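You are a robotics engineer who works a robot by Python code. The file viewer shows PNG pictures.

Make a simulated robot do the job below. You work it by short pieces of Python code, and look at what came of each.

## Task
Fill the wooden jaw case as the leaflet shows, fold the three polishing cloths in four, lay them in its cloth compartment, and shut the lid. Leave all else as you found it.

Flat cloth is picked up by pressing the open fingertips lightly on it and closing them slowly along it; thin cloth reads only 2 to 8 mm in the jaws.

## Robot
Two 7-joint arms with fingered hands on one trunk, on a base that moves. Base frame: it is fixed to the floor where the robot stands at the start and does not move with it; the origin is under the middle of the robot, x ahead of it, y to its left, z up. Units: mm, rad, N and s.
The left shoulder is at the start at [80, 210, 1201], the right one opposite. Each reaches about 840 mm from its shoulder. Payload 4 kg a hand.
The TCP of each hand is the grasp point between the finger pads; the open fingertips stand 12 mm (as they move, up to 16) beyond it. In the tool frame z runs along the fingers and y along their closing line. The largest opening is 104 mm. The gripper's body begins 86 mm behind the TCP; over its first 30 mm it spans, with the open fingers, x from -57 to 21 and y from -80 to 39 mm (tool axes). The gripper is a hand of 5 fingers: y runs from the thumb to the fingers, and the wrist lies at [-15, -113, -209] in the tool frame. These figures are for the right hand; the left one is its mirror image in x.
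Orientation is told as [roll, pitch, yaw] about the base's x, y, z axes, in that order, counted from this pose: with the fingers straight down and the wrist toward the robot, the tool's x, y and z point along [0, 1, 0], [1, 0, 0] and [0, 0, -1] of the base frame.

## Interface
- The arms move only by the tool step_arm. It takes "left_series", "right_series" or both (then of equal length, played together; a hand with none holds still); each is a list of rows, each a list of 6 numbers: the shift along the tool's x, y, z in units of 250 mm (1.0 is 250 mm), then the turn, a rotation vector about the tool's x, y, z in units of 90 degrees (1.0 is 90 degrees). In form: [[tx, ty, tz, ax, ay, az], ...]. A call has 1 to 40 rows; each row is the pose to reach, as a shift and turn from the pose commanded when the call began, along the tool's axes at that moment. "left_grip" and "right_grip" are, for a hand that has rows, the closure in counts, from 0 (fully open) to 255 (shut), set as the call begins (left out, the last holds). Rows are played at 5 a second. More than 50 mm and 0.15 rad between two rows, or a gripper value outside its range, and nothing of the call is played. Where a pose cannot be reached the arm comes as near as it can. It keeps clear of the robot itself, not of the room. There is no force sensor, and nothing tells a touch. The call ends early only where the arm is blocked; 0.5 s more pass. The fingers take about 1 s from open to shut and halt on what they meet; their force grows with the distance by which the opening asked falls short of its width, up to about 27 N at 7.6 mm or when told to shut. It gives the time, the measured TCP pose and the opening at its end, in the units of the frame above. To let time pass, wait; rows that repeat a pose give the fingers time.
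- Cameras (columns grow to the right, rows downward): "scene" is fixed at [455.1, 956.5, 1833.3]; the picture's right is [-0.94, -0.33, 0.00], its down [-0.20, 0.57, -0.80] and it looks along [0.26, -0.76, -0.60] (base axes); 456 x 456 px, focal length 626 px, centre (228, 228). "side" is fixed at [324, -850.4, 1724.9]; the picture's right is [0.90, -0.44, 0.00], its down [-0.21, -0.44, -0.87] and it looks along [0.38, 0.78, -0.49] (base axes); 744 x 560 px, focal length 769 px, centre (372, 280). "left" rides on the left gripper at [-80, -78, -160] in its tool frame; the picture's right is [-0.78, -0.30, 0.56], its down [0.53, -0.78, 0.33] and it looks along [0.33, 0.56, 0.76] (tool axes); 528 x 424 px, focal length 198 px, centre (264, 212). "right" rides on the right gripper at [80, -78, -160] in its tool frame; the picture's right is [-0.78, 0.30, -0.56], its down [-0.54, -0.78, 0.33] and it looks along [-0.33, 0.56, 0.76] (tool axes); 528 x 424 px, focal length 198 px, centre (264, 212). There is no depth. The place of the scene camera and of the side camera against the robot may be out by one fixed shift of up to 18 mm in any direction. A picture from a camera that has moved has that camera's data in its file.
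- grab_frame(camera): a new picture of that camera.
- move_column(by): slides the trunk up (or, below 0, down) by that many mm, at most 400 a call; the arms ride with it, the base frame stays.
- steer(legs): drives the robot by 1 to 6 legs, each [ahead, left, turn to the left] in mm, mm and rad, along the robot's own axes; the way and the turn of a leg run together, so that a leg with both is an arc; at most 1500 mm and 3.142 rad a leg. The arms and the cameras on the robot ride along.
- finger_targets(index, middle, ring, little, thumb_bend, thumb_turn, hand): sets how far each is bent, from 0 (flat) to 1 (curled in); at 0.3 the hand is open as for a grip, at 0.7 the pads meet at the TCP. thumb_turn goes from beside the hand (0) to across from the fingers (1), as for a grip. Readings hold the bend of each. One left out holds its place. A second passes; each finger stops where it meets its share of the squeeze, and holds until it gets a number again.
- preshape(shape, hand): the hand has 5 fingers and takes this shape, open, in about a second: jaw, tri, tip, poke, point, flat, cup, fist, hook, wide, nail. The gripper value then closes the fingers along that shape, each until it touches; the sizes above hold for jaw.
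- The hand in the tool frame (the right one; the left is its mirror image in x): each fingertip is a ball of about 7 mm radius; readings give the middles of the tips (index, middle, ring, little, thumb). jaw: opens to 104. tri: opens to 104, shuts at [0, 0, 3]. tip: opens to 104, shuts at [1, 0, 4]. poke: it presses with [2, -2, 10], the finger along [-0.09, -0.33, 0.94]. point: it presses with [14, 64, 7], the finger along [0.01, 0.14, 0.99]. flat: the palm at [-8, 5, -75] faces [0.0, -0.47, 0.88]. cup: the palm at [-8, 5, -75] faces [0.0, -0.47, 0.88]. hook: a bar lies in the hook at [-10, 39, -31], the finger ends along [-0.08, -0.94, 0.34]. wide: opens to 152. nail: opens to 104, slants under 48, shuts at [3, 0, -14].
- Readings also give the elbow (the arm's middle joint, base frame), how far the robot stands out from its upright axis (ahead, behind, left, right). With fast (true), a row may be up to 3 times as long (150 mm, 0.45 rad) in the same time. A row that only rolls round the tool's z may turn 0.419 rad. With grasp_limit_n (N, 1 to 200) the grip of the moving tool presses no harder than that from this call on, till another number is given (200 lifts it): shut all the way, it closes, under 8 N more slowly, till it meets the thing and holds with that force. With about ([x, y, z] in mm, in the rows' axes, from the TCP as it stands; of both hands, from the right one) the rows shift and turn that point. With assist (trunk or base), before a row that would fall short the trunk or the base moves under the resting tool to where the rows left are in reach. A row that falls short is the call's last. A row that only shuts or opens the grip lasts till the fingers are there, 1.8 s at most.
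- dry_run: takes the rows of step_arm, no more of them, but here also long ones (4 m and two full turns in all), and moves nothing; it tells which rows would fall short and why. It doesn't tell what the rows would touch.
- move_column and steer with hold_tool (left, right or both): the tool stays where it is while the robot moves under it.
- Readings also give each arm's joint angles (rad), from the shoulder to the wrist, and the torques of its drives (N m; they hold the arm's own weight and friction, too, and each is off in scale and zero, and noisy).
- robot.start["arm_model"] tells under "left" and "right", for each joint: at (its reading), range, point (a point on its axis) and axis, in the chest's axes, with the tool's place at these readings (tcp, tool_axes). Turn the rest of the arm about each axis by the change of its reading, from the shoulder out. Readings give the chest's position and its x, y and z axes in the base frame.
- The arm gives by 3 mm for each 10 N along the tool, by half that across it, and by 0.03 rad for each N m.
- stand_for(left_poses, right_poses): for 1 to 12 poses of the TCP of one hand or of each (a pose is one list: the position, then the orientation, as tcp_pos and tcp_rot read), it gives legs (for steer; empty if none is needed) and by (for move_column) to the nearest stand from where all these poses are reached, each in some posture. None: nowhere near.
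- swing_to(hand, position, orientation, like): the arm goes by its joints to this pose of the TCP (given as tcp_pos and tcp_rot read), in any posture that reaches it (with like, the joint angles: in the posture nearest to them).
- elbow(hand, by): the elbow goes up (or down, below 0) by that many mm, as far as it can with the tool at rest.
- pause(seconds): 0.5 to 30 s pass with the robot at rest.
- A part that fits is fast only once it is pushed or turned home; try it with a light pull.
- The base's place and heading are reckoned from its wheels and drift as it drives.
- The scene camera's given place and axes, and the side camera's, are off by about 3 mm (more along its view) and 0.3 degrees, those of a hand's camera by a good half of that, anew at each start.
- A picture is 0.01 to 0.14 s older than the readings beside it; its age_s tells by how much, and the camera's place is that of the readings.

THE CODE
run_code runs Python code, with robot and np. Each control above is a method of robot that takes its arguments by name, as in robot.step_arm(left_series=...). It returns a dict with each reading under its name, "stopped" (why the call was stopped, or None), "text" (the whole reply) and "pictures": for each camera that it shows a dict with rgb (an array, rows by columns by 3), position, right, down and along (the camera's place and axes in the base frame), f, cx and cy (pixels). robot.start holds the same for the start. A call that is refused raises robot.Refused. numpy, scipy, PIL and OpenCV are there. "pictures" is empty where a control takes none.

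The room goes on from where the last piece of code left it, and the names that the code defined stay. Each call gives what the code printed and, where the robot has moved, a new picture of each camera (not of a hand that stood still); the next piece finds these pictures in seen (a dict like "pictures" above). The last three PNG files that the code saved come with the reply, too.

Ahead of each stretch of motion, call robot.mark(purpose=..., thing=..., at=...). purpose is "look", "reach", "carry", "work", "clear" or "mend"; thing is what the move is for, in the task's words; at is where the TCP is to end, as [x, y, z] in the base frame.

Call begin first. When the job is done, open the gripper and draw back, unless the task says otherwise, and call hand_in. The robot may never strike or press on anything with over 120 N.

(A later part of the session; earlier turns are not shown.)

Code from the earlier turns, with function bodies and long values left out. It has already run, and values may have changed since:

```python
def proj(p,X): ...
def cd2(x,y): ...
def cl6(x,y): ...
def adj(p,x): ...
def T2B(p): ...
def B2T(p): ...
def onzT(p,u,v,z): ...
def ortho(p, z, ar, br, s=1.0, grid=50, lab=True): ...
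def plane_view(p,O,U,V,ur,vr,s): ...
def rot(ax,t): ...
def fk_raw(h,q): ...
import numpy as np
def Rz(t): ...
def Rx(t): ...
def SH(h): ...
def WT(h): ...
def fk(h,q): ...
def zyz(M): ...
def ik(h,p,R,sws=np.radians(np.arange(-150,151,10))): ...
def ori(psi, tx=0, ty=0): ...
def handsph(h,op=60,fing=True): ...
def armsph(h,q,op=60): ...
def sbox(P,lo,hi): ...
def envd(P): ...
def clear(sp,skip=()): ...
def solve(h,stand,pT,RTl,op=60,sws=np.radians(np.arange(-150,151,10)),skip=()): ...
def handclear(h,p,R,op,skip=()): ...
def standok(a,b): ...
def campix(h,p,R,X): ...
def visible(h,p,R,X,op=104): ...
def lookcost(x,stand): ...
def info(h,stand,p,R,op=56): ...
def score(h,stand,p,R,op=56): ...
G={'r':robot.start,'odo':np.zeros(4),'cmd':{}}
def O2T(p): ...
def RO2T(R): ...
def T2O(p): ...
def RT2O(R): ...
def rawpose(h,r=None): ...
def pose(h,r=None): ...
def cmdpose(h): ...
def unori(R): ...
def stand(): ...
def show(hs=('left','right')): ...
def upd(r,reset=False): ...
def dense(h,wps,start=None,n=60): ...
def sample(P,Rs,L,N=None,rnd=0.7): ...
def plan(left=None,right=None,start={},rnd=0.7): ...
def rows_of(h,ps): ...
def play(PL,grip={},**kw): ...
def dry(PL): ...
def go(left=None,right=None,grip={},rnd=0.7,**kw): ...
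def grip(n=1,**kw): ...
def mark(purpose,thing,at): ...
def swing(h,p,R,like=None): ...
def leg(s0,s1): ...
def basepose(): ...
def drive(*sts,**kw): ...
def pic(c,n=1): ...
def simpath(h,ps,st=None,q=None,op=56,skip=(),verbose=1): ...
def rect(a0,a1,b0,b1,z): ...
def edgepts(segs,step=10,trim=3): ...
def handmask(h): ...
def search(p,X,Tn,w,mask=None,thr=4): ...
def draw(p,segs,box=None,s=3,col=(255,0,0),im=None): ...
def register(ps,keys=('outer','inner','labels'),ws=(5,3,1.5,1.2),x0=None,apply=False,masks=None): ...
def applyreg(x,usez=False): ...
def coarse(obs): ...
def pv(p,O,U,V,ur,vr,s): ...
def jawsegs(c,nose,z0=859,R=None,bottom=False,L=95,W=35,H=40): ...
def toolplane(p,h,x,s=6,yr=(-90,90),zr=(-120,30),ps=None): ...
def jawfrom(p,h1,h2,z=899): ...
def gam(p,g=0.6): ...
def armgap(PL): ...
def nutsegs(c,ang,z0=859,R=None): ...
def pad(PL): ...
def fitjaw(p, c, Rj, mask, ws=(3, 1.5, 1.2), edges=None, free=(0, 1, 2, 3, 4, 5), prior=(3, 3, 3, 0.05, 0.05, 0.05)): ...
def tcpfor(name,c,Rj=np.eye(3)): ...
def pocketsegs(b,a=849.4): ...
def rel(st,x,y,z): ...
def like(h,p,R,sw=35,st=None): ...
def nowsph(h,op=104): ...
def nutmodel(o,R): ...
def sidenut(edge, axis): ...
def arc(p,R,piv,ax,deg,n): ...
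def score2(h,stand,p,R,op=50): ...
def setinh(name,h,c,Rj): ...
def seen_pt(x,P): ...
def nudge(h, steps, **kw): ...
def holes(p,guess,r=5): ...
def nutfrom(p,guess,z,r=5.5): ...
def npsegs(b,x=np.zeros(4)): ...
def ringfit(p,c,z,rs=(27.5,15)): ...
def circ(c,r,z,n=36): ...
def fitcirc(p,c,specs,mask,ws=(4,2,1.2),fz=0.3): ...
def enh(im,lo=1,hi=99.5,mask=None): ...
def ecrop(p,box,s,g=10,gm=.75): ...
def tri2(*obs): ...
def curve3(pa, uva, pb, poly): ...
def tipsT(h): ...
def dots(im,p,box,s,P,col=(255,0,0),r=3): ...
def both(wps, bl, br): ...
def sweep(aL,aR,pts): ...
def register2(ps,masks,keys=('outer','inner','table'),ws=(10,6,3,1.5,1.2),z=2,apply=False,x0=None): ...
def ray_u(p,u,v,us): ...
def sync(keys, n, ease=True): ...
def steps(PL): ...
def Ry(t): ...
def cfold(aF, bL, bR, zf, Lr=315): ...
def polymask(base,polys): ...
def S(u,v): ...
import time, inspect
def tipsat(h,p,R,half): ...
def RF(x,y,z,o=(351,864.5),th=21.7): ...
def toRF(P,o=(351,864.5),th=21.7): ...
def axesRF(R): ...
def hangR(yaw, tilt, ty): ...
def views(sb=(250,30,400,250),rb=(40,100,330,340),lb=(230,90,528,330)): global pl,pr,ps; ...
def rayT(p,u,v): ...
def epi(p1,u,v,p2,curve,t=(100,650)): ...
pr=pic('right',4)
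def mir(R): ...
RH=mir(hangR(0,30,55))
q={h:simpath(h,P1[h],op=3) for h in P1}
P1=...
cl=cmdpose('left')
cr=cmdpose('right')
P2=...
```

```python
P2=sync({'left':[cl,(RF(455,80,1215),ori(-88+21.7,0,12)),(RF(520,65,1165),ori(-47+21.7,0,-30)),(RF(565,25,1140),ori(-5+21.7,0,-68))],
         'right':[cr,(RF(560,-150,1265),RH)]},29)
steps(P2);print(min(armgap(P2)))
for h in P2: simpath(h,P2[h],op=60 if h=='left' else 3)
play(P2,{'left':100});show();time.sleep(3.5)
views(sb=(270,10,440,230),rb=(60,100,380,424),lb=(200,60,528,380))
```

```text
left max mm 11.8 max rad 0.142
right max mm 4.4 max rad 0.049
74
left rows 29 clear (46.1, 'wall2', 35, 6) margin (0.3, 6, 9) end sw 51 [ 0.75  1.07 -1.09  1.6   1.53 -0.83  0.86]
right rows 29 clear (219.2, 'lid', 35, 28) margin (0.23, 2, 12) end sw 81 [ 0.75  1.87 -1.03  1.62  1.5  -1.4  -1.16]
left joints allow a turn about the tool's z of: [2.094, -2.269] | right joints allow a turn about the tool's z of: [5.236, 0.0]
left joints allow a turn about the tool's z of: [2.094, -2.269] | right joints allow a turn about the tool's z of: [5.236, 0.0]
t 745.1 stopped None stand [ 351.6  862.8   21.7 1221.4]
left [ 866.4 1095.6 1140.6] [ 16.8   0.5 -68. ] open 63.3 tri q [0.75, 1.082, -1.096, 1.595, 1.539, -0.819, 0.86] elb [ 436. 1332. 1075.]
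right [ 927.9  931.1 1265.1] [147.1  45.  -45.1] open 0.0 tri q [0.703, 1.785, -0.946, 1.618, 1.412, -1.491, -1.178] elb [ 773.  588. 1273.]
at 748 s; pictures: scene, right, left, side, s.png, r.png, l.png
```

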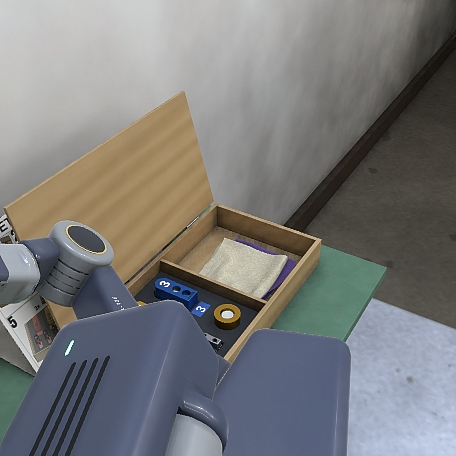

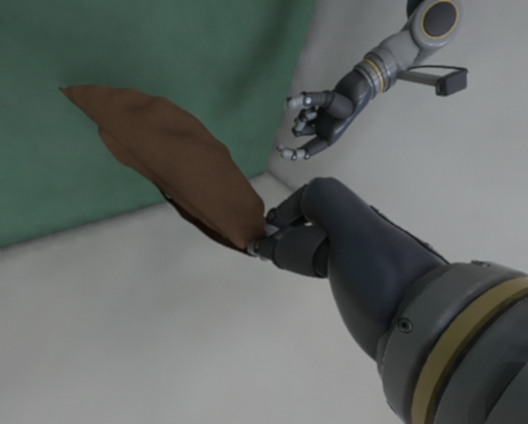

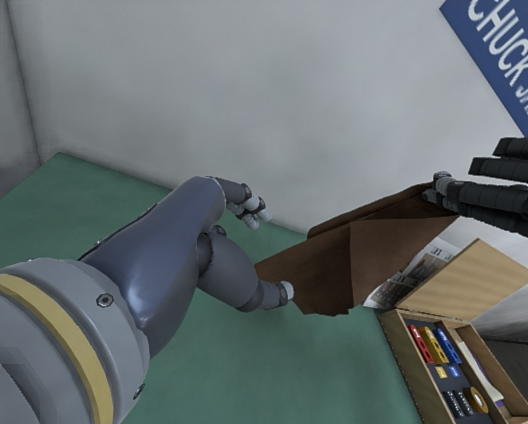

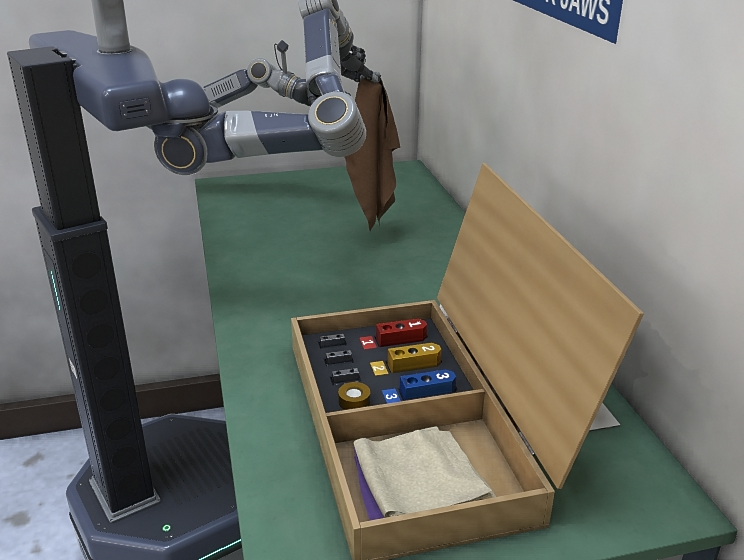

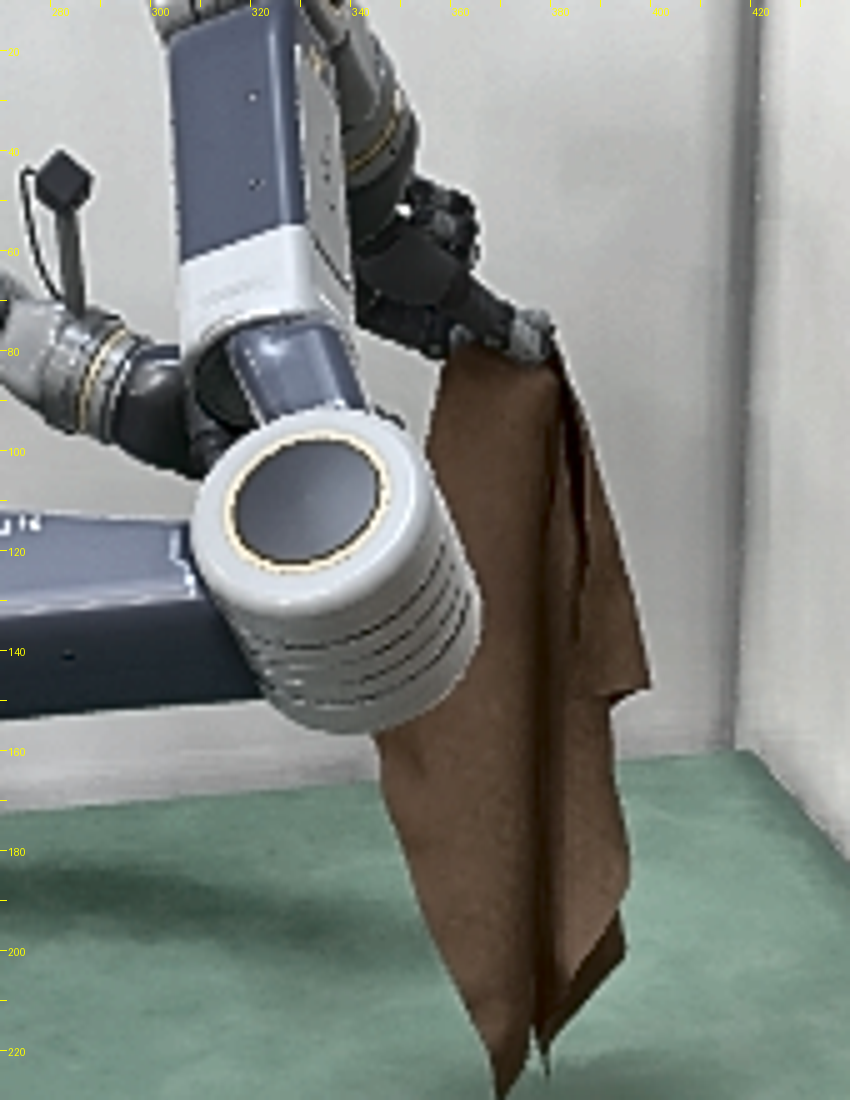

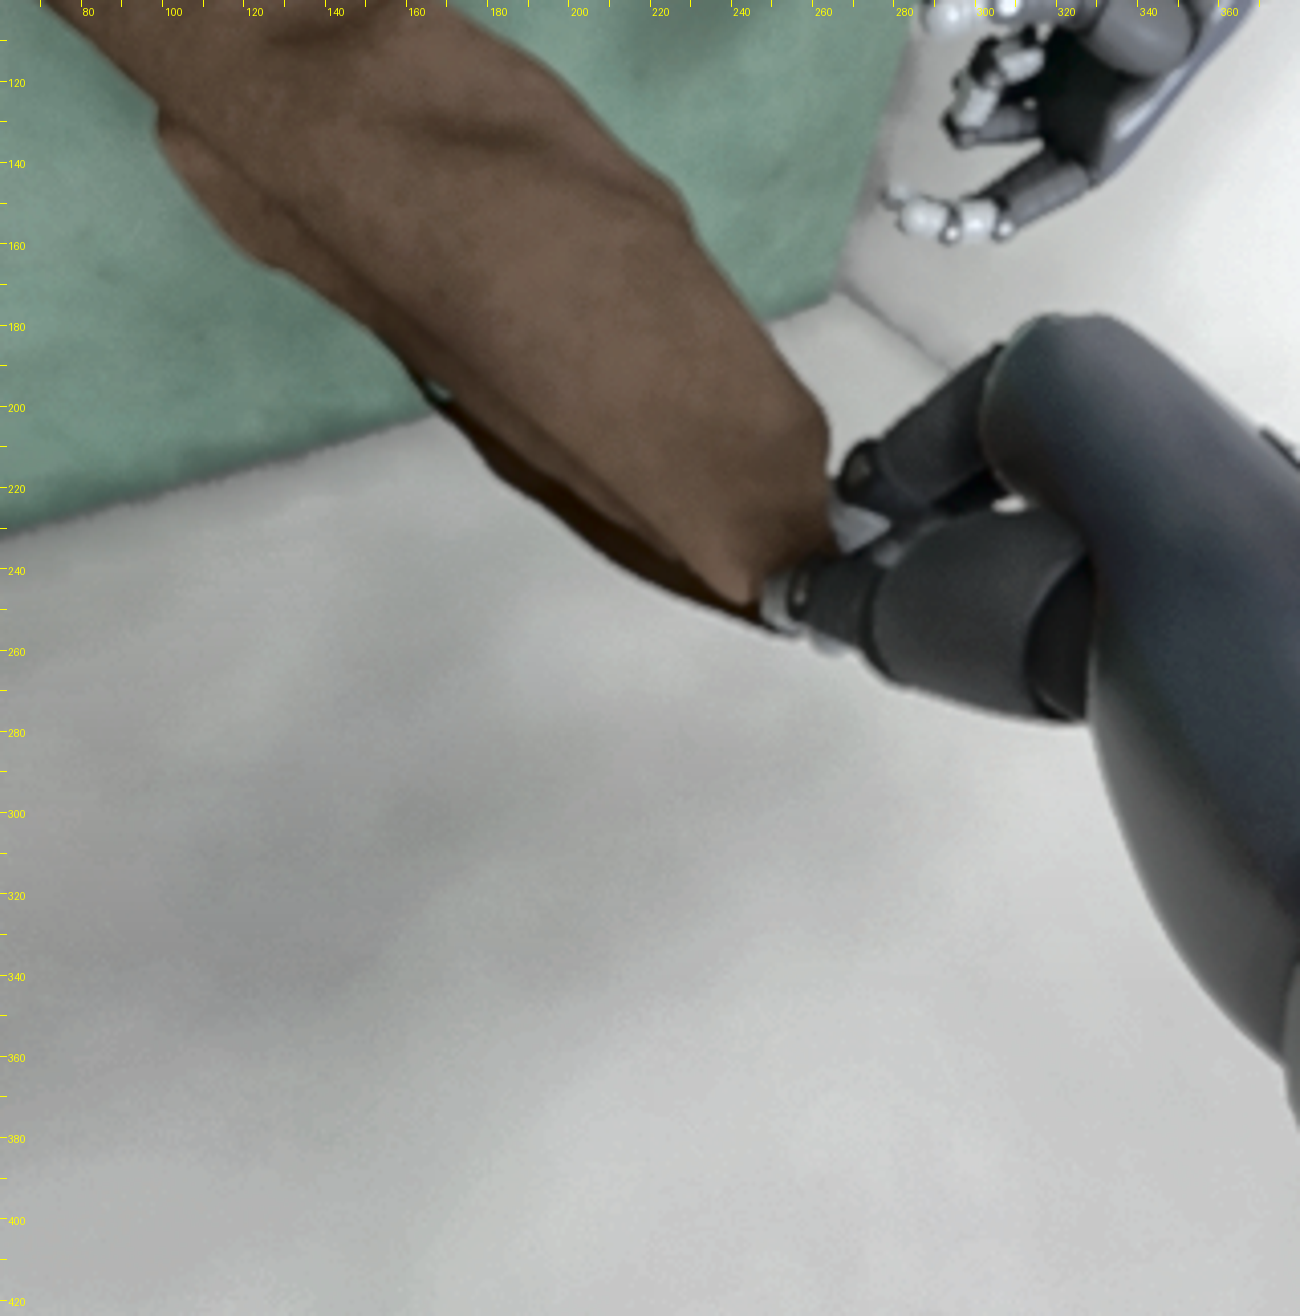

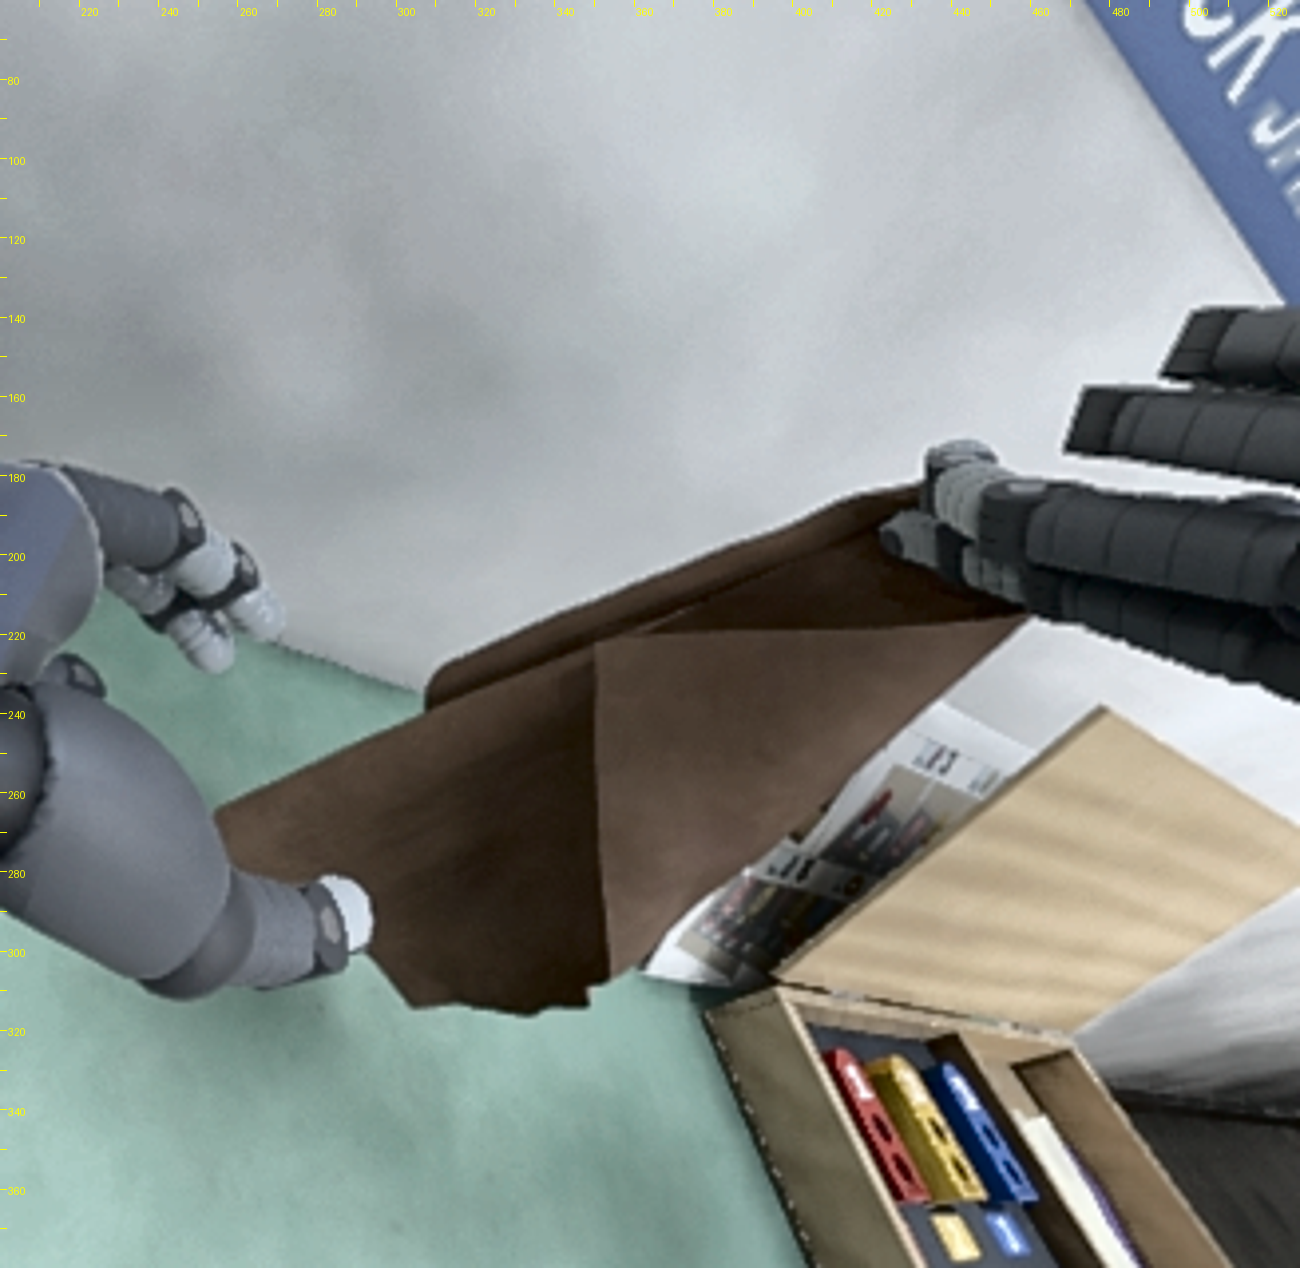

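```python
pl=pic('left',6);pr=pic('right',6);ps=pic('side',6)
Hr=pose('right')[0]+pose('right')[1]@np.array([0,0,4.]);print('clamp',toRF(Hr))
def alongray(p,u,v,ds,others):
    o,d=rayT(p,u,v);ts=np.arange(80,2600,.5);X=o+ts[:,None]*d;XT=B2T(X);dist=np.linalg.norm(XT-Hr,axis=1)
    for dd in ds:
        for i in np.where(np.diff(np.sign(dist-dd)))[0]: print(' d',dd,toRF(XT[i]),[proj(q_,X[i][None]).round(0)[0].tolist() for q_ in others])
    i=dist.argmin();print(' min',dist[i].round(0),toRF(XT[i]))
print('D');alongray(pl,350,223,(140,150,160),(pr,ps))
print('C');alongray(*S(400,147.7),(150,160,170,180),(pr,pl))
print('lobe');tri2((pl,308,235),(pr,166,197));tri2((pl,308,235),S(392,149))
print('B');print(toRF(tri2((pr,60,88),S(370.5,231))))
ecrop(ps,(340,60,420,240),7,10,.6).save('s.png');ecrop(pr,(50,70,290,270),5,10,.55).save('r.png');ecrop(pl,(240,165,470,330),6,10,.55).save('l.png')
print(toRF(B2T(np.array(pl['position']))),toRF(B2T(np.array(pr['position']))))
```

```text
clamp [ 564. -153. 1263.]
D
 d 140 [ 554.  -28. 1200.] [[296.0, 156.0], [345.0, 94.0]]
 d 140 [ 603. -186. 1133.] [[176.0, 212.0], [400.0, 134.0]]
 d 150 [ 550.  -14. 1206.] [[307.0, 151.0], [341.0, 90.0]]
 d 150 [ 607. -199. 1127.] [[167.0, 217.0], [405.0, 137.0]]
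 d 160 [ 546.   -2. 1211.] [[316.0, 146.0], [336.0, 87.0]]
 d 160 [ 611. -212. 1122.] [[157.0, 221.0], [410.0, 141.0]]
 min 108.0 [ 579. -107. 1166.]
C
 d 170 [ 541. -259. 1133.] [[83.0, 217.0], [390.0, 251.0]]
 d 170 [ 597. -186. 1100.] [[163.0, 196.0], [338.0, 236.0]]
 d 180 [ 525. -280. 1142.] [[45.0, 227.0], [405.0, 255.0]]
 d 180 [ 614. -165. 1091.] [[177.0, 192.0], [323.0, 232.0]]
 min 163.0 [ 569. -222. 1116.]
lobe
[1009.3  934.1 1053.6] miss [6.6, 6.6]
[ 971.3  967.4 1078.6] miss [0.8, 0.8]
B
[895.4 859.  917.4] miss [5.3, 5.3]
[ 504. -206.  917.]
[ 500.  150. 1275.] [ 383. -206. 1327.]
at 748 s; pictures: s.png, r.png, l.png
```

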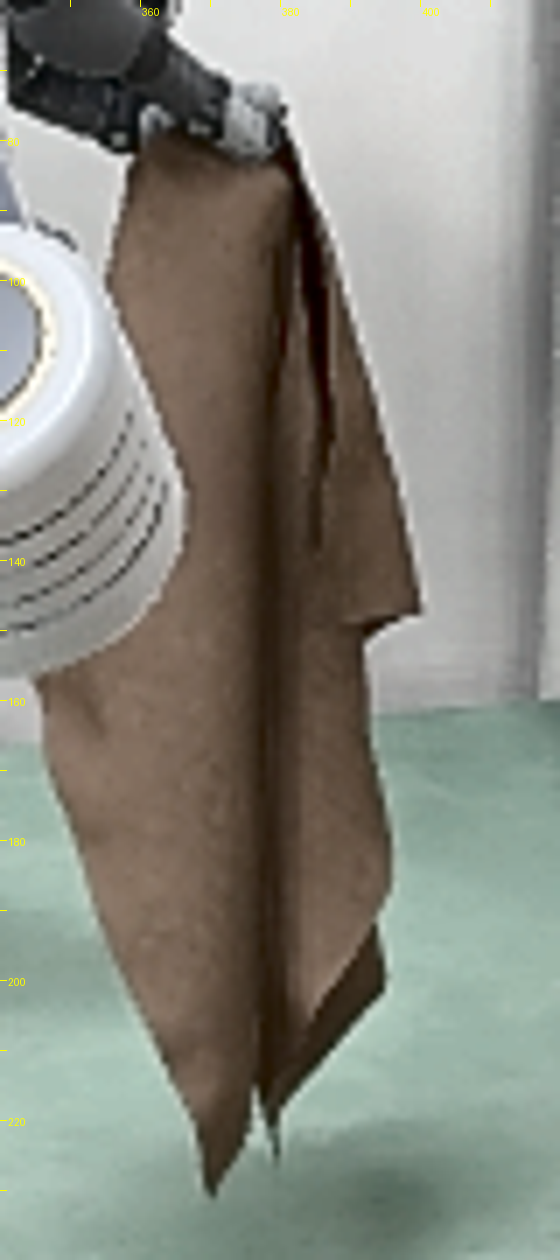

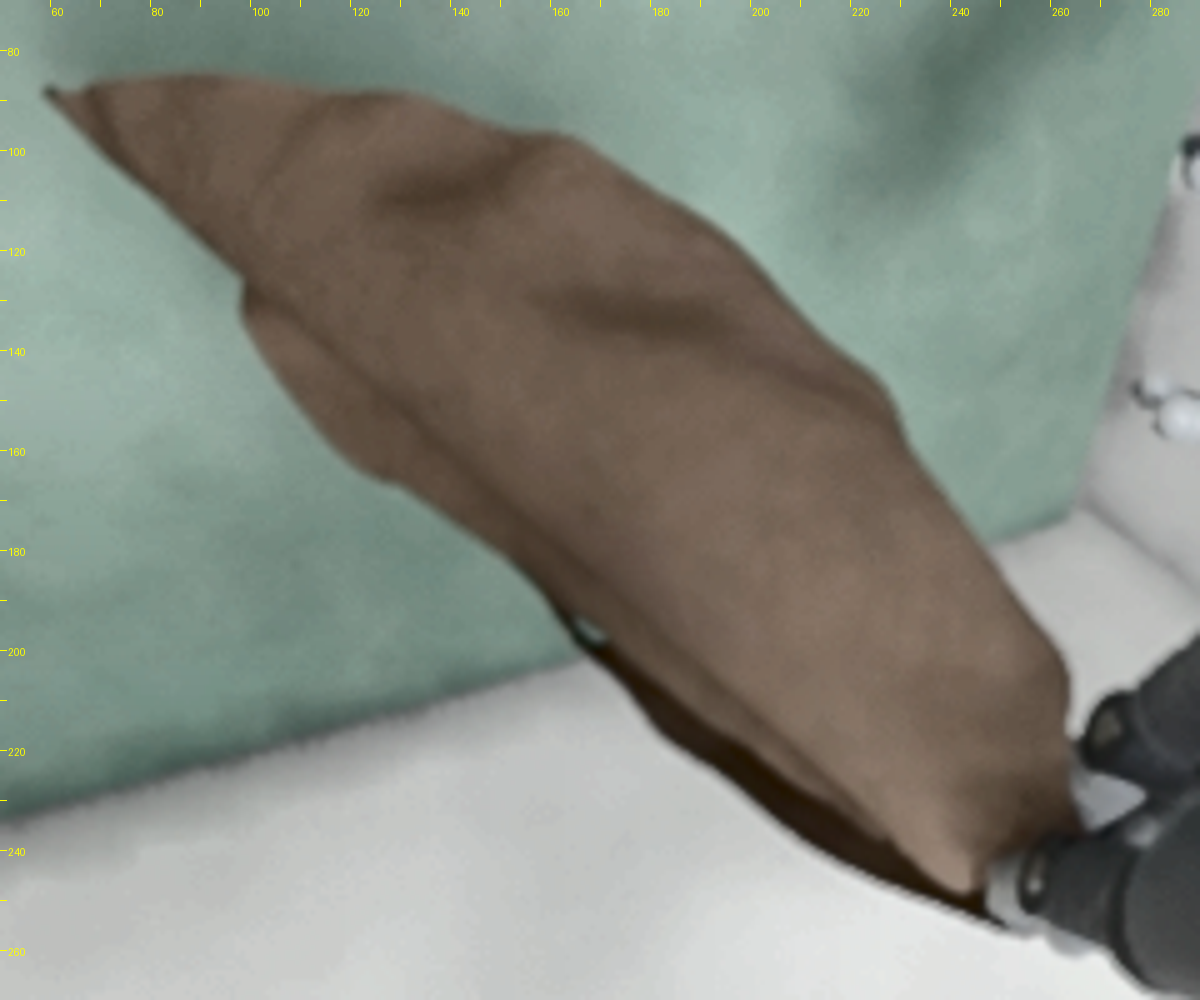

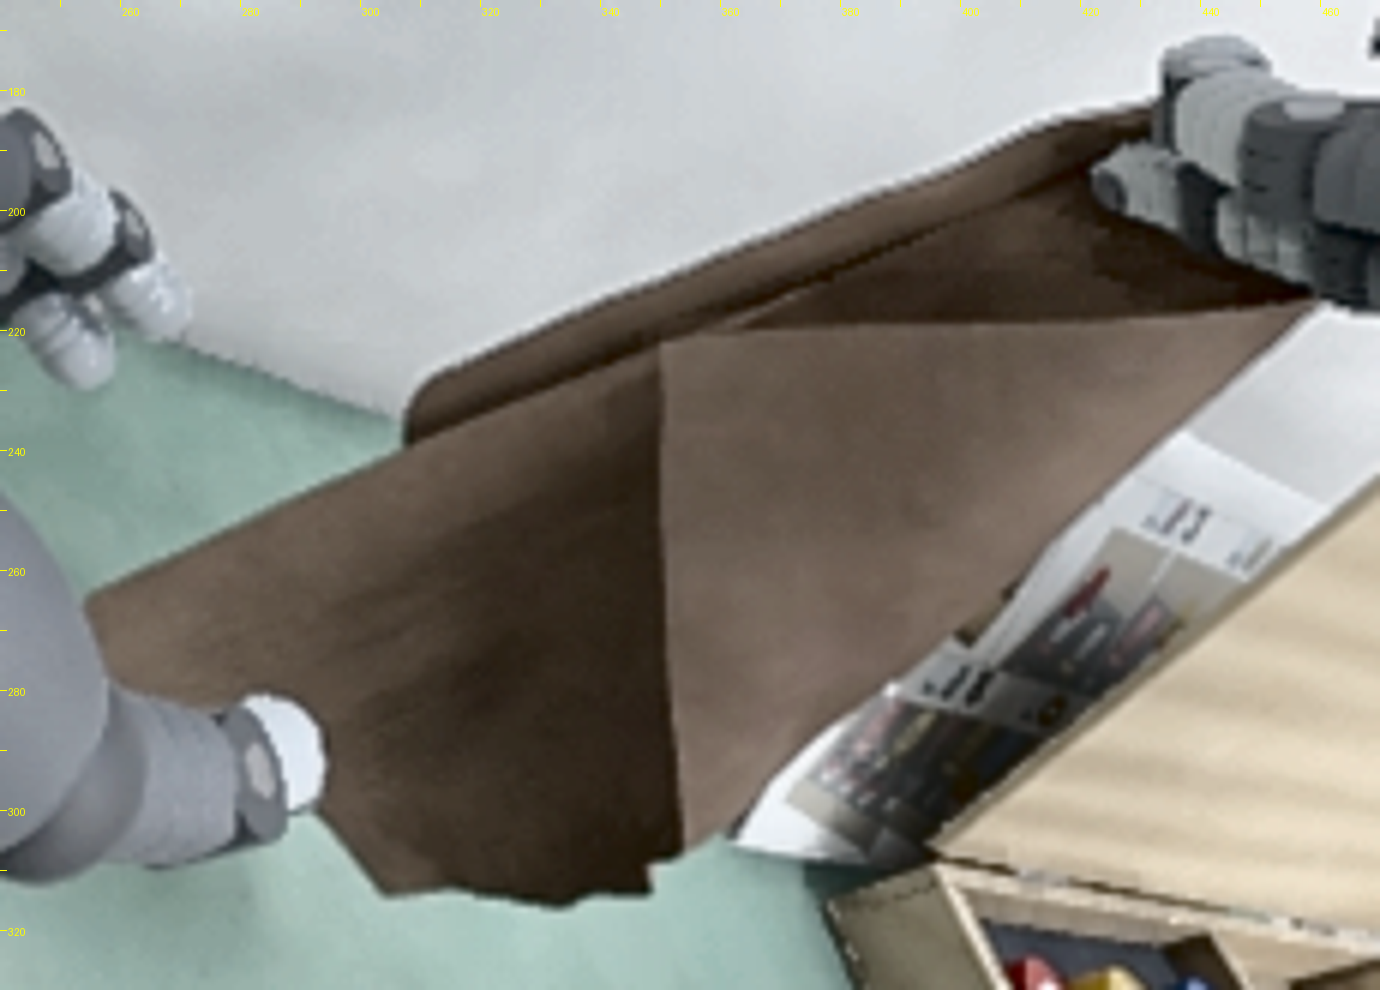

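```python
plA=pl;clampA=pose('right')
cl=cmdpose('left');cr=cmdpose('right')
RL=ori(-42+21.7,0,-70)
PL=sync({'left':[cl,(RF(515,28,1205),RL)],'right':[cr,(RF(470,-110,1290),mir(hangR(-25,30,55)))]},9)
steps(PL);print(armgap(PL))
for h in PL: simpath(h,PL[h],op=45 if h=='left' else 3)
print(B2T(np.array([0,0,0.])))
```

```text
left max mm 11.4 max rad 0.09
right max mm 14.1 max rad 0.06
[147, 144, 140, 136, 131, 126, 121, 117, 114]
left rows 9 clear (52.8, 'wall2', 35, 3) margin (0.6, 6, 8) end sw 51 [ 0.53  1.31 -0.93  1.11  2.2  -1.41  0.27]
right rows 9 clear (198.4, 'lid', 35, 5) margin (0.38, 2, 2) end sw 63 [ 0.76  1.75 -0.72  1.76  1.73 -1.58 -1.42]
[0. 0. 0.]
at 748 s; pictures: none, as the robot has not moved
```

```python
mark('reach','a corner of the brown polishing cloth',tuple(RF(460,-35,1205)))
play(PL,{'left':140});show();time.sleep(3.5)
views(sb=(250,10,420,230),rb=(60,60,380,330),lb=(200,80,528,380))
```

```text
left joints allow a turn about the tool's z of: [1.222, -1.571] | right joints allow a turn about the tool's z of: [4.887, 0.0]
t 749.8 stopped None stand [ 351.8  862.8   21.7 1220.9]
left [ 819.1 1079.7 1206.2] [-20.6  -0.5 -70. ] open 46.6 tri q [0.503, 1.283, -0.86, 1.112, 2.129, -1.433, 0.295] elb [ 511. 1318. 1124.]
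right [ 829.2  935.3 1288.3] [172.2  45.2 -45.4] open 0.0 tri q [0.761, 1.738, -0.714, 1.765, 1.724, -1.583, -1.424] elb [ 771.  572. 1258.]
at 752 s; pictures: scene, right, left, side, s.png, r.png, l.png
```

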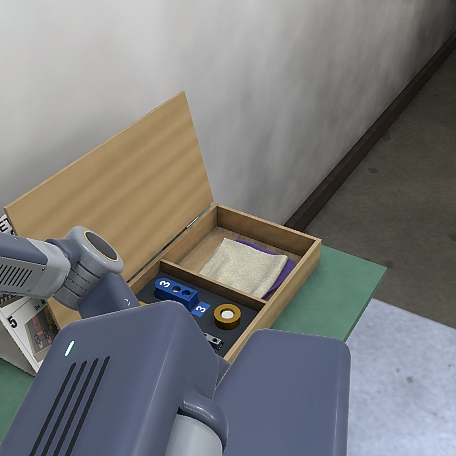

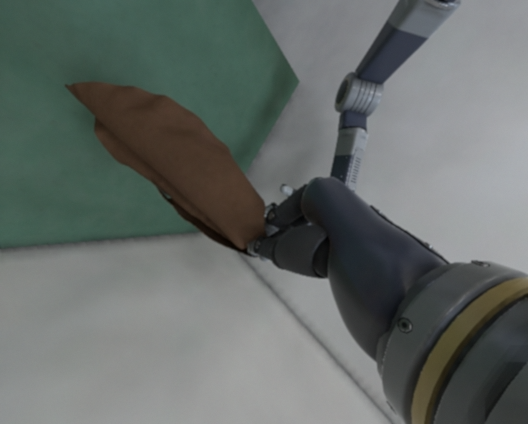

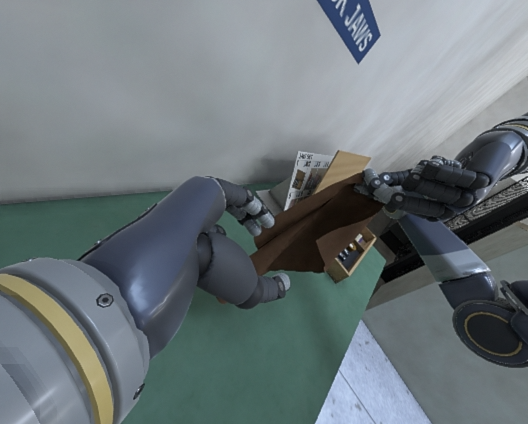

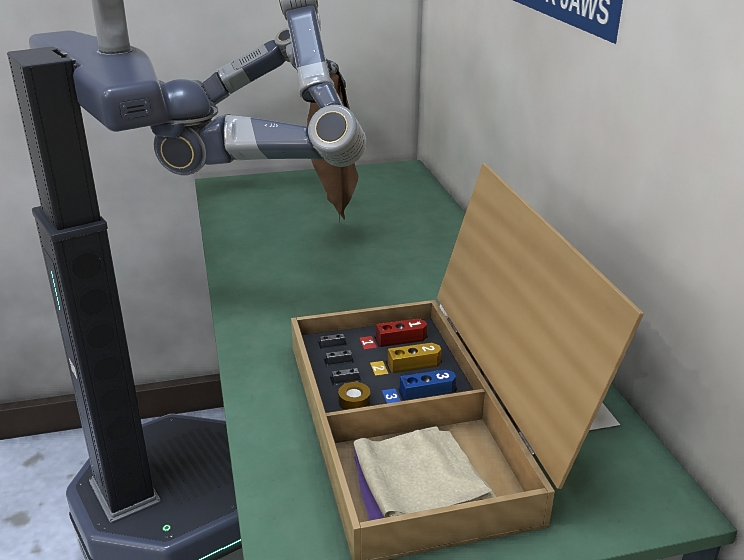

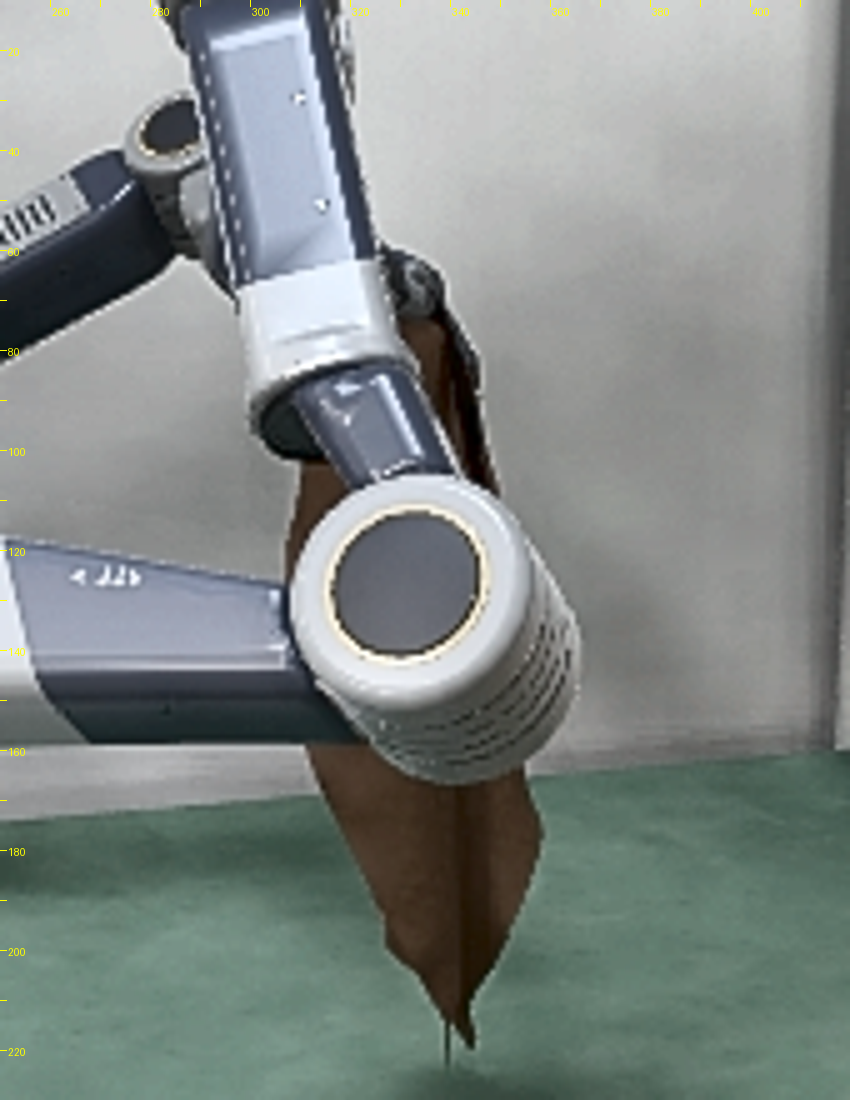

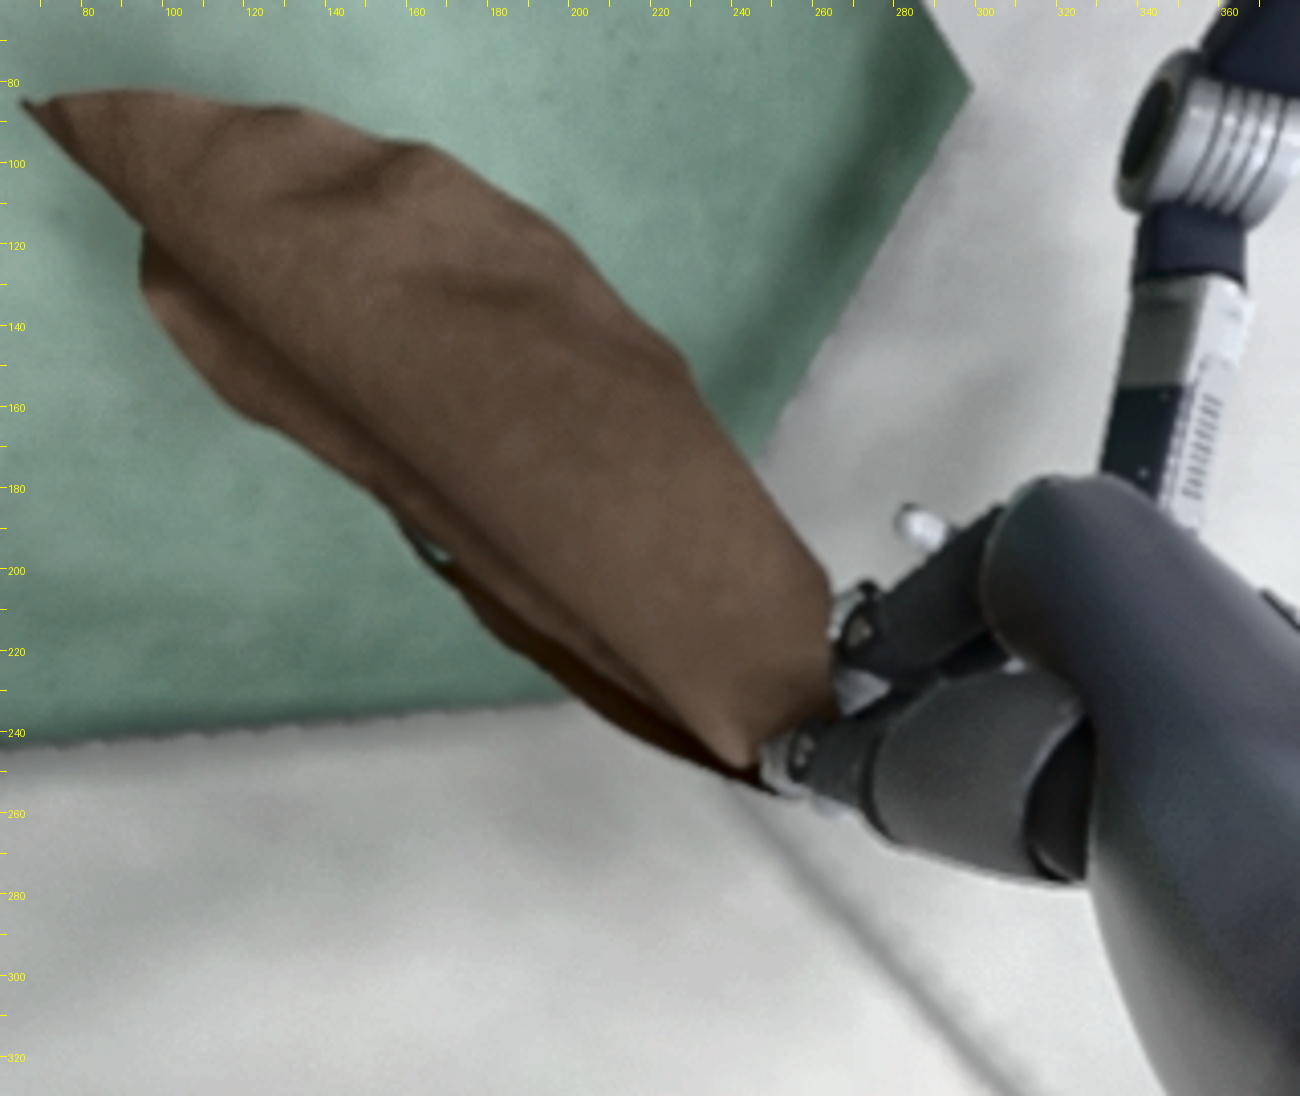

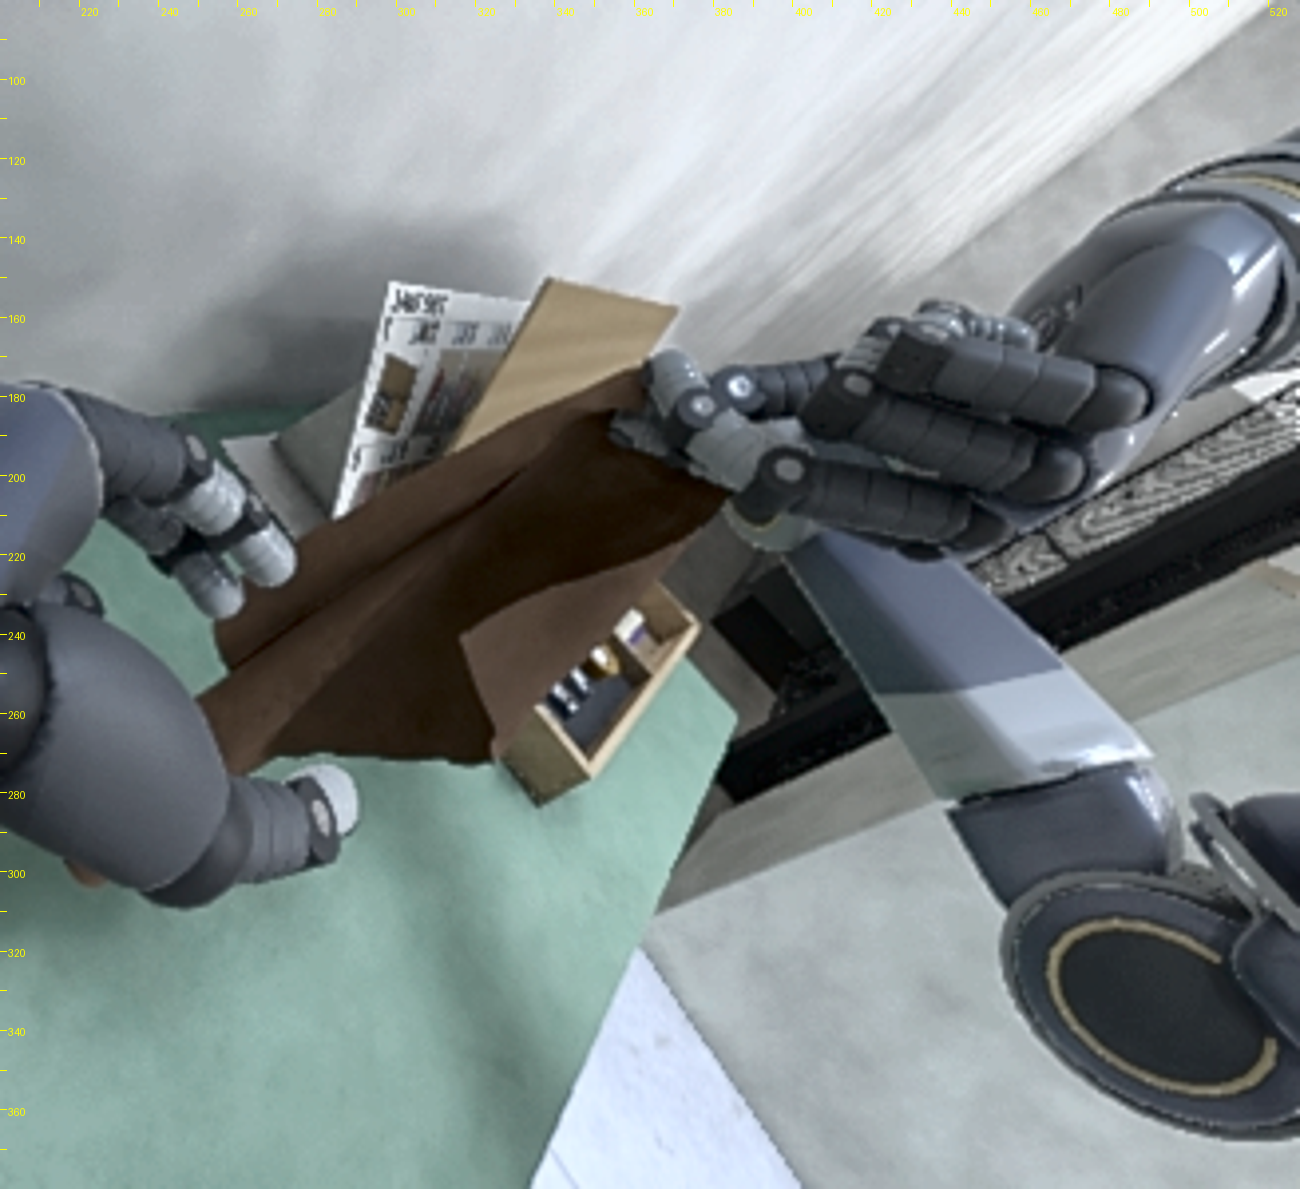

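```python
def moved(p,A,Bp):
    # picture p taken with clamp at pose A, re-expressed for clamp at pose Bp (T frame)
    Q=Bp[1]@A[1].T;q=dict(p)
    o=B2T(np.array(p['position'],float));o2=Q@(o-A[0])+Bp[0];q['position']=T2B(o2)
    for k in ('right','down','along'):
        v=B2T(np.array(p['position'],float)+np.array(p[k]))-o;q[k]=T2B(o2+Q@v)-T2B(o2)
    return q
pA=moved(plA,clampA,pose('right'))
Hr=pose('right')[0]+pose('right')[1]@np.array([0,0,4.])
Dc=tri2((pA,350,222.5),(pl,316.5,241));print(toRF(Dc),np.linalg.norm(Dc-Hr),proj(pr,T2B(Dc)[None]).round(0))
pt,Rt=pose('left');print('tool',(Rt.T@(Dc-pt)).round(0))
for u,v in [(330,232),(345,227),(363,221),(376,213)]:
    X,e,uv=epi(pl,u,v,pA,[(350,222.5),(362,220),(410,218.5),(457,216)]);print('top',(u,v),toRF(X),(Rt.T@(X-pt)).round(0),e.round(1),uv.round(0),np.linalg.norm(X-Dc).round(0))
for u,v in [(319.5,250),(323,259),(325,265)]:
    X,e,uv=epi(pl,u,v,pA,[(350,222.5),(350,255),(353.5,305)]);print('low',(u,v),toRF(X),(Rt.T@(X-pt)).round(0),e.round(1),uv.round(0),np.linalg.norm(X-Dc).round(0))
ecrop(pl,(240,165,400,300),8,10,.55).save('l.png')
```

```text
[ 804.6  981.6 1194.2] miss [1.7, 1.7]
[ 465.  -59. 1194.] 106.03159264621908 [[240. 183.]]
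tool [-22.  20.  95.]
top (330, 232) [ 459.  -72. 1213.] [-44.  25. 102.] 0.4 [372. 220.] 24.0
top (345, 227) [ 450.  -79. 1230.] [-64.  22. 106.] 0.4 [391. 219.] 43.0
top (363, 221) [ 439.  -87. 1249.] [-87.  20. 112.] 0.4 [415. 218.] 67.0
top (376, 213) [ 433.  -98. 1265.] [-105.   23.  118.] 0.3 [439. 217.] 87.0
low (319.5, 250) [ 454.  -54. 1192.] [-21.   9. 100.] 0.1 [350. 228.] 12.0
low (323, 259) [ 440.  -58. 1182.] [-16.   1. 115.] 0.2 [350. 242.] 28.0
low (325, 265) [ 429.  -62. 1174.] [-12.  -4. 127.] 0.2 [350. 254.] 41.0
at 752 s; pictures: l.png
```

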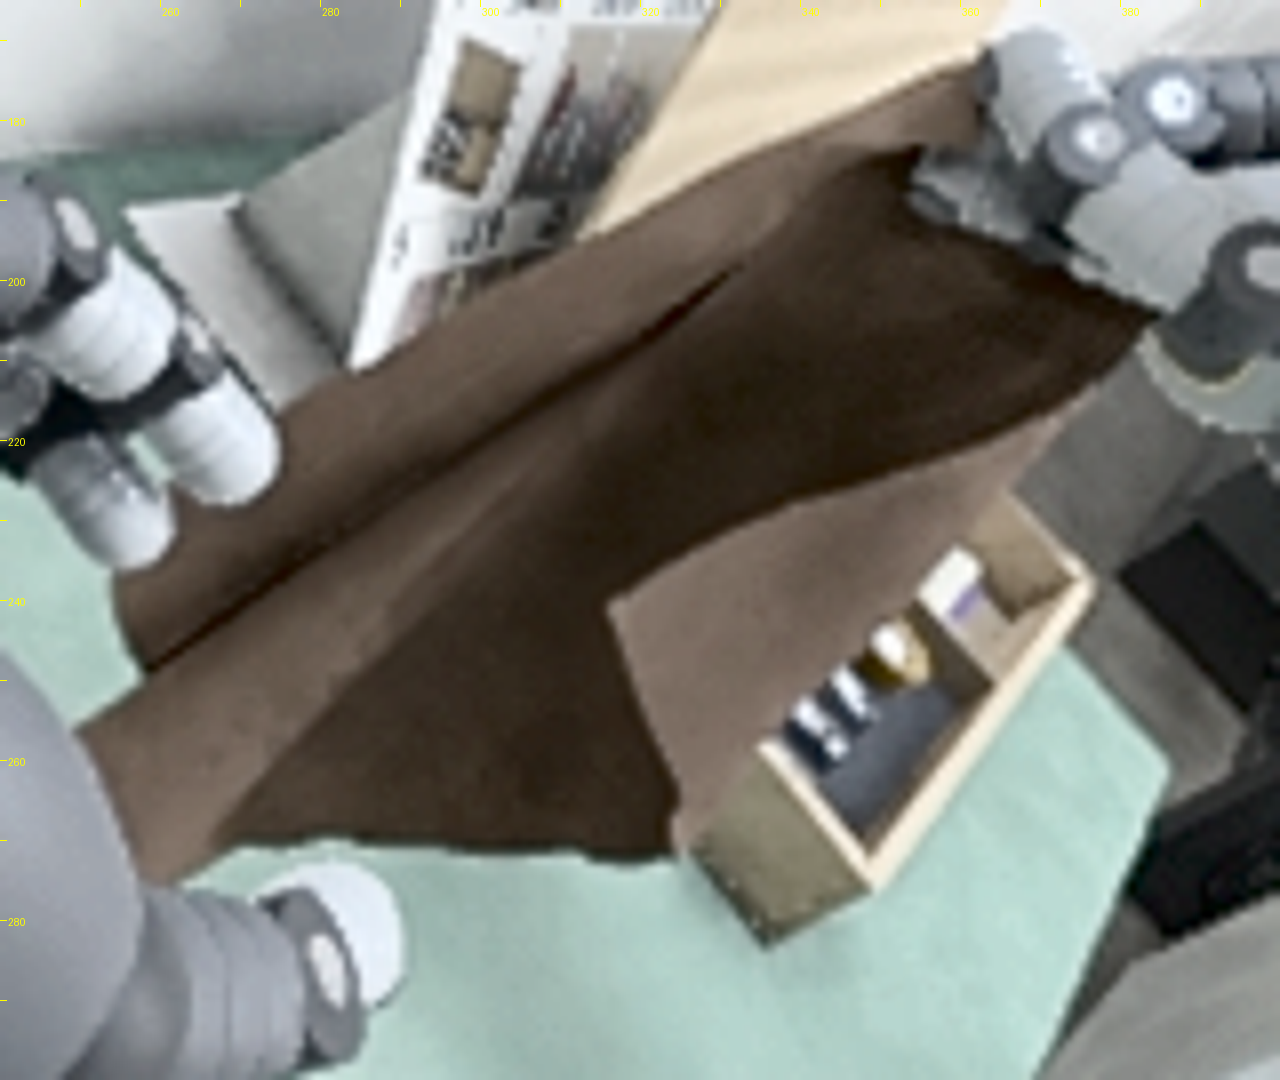

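```python
RL=ori(-58+21.7,0,-68)
C0=pt+Rt@np.array([-34,10,112.]);tg=C0-3.5*RL[:,2];print(toRF(tg),(RL.T@Rt@np.array([.15,.8,.56])).round(2))
PL=plan(left=[(tg-45*RL[:,2],RL,.5),(tg,RL,.3)]);steps(PL)
PL['right']=[cmdpose('right')]*len(PL['left']);print(armgap(PL));PL.pop('right')
simpath('left',PL['left'],op=35)
play(PL,{'left':170});show(('left',));time.sleep(2)
views(sb=(250,10,420,230),rb=(120,100,340,300),lb=(220,170,380,320))
```

```text
[ 447.  -65. 1201.] [0.22 0.9  0.34]
left max mm 17.3 max rad 0.061
[109, 95, 79, 65, 50, 42, 41, 41, 41, 42]
left rows 10 clear (69.8, 'wall2', 35, 0) margin (0.45, 6, 4) end sw 48 [ 0.28  1.28 -0.88  1.14  2.14 -1.46  0.28]
left joints allow a turn about the tool's z of: [1.222, -1.571]
t 754.3 stopped None stand [ 350.8  862.5   21.7 1220.1]
left [ 791.4  967.  1199.4] [-36.2   0.  -68. ] open 34.1 tri q [0.293, 1.3, -0.913, 1.147, 2.168, -1.438, 0.276] elb [ 558. 1278. 1128.]
at 757 s; pictures: scene, left, side, s.png, r.png, l.png
```

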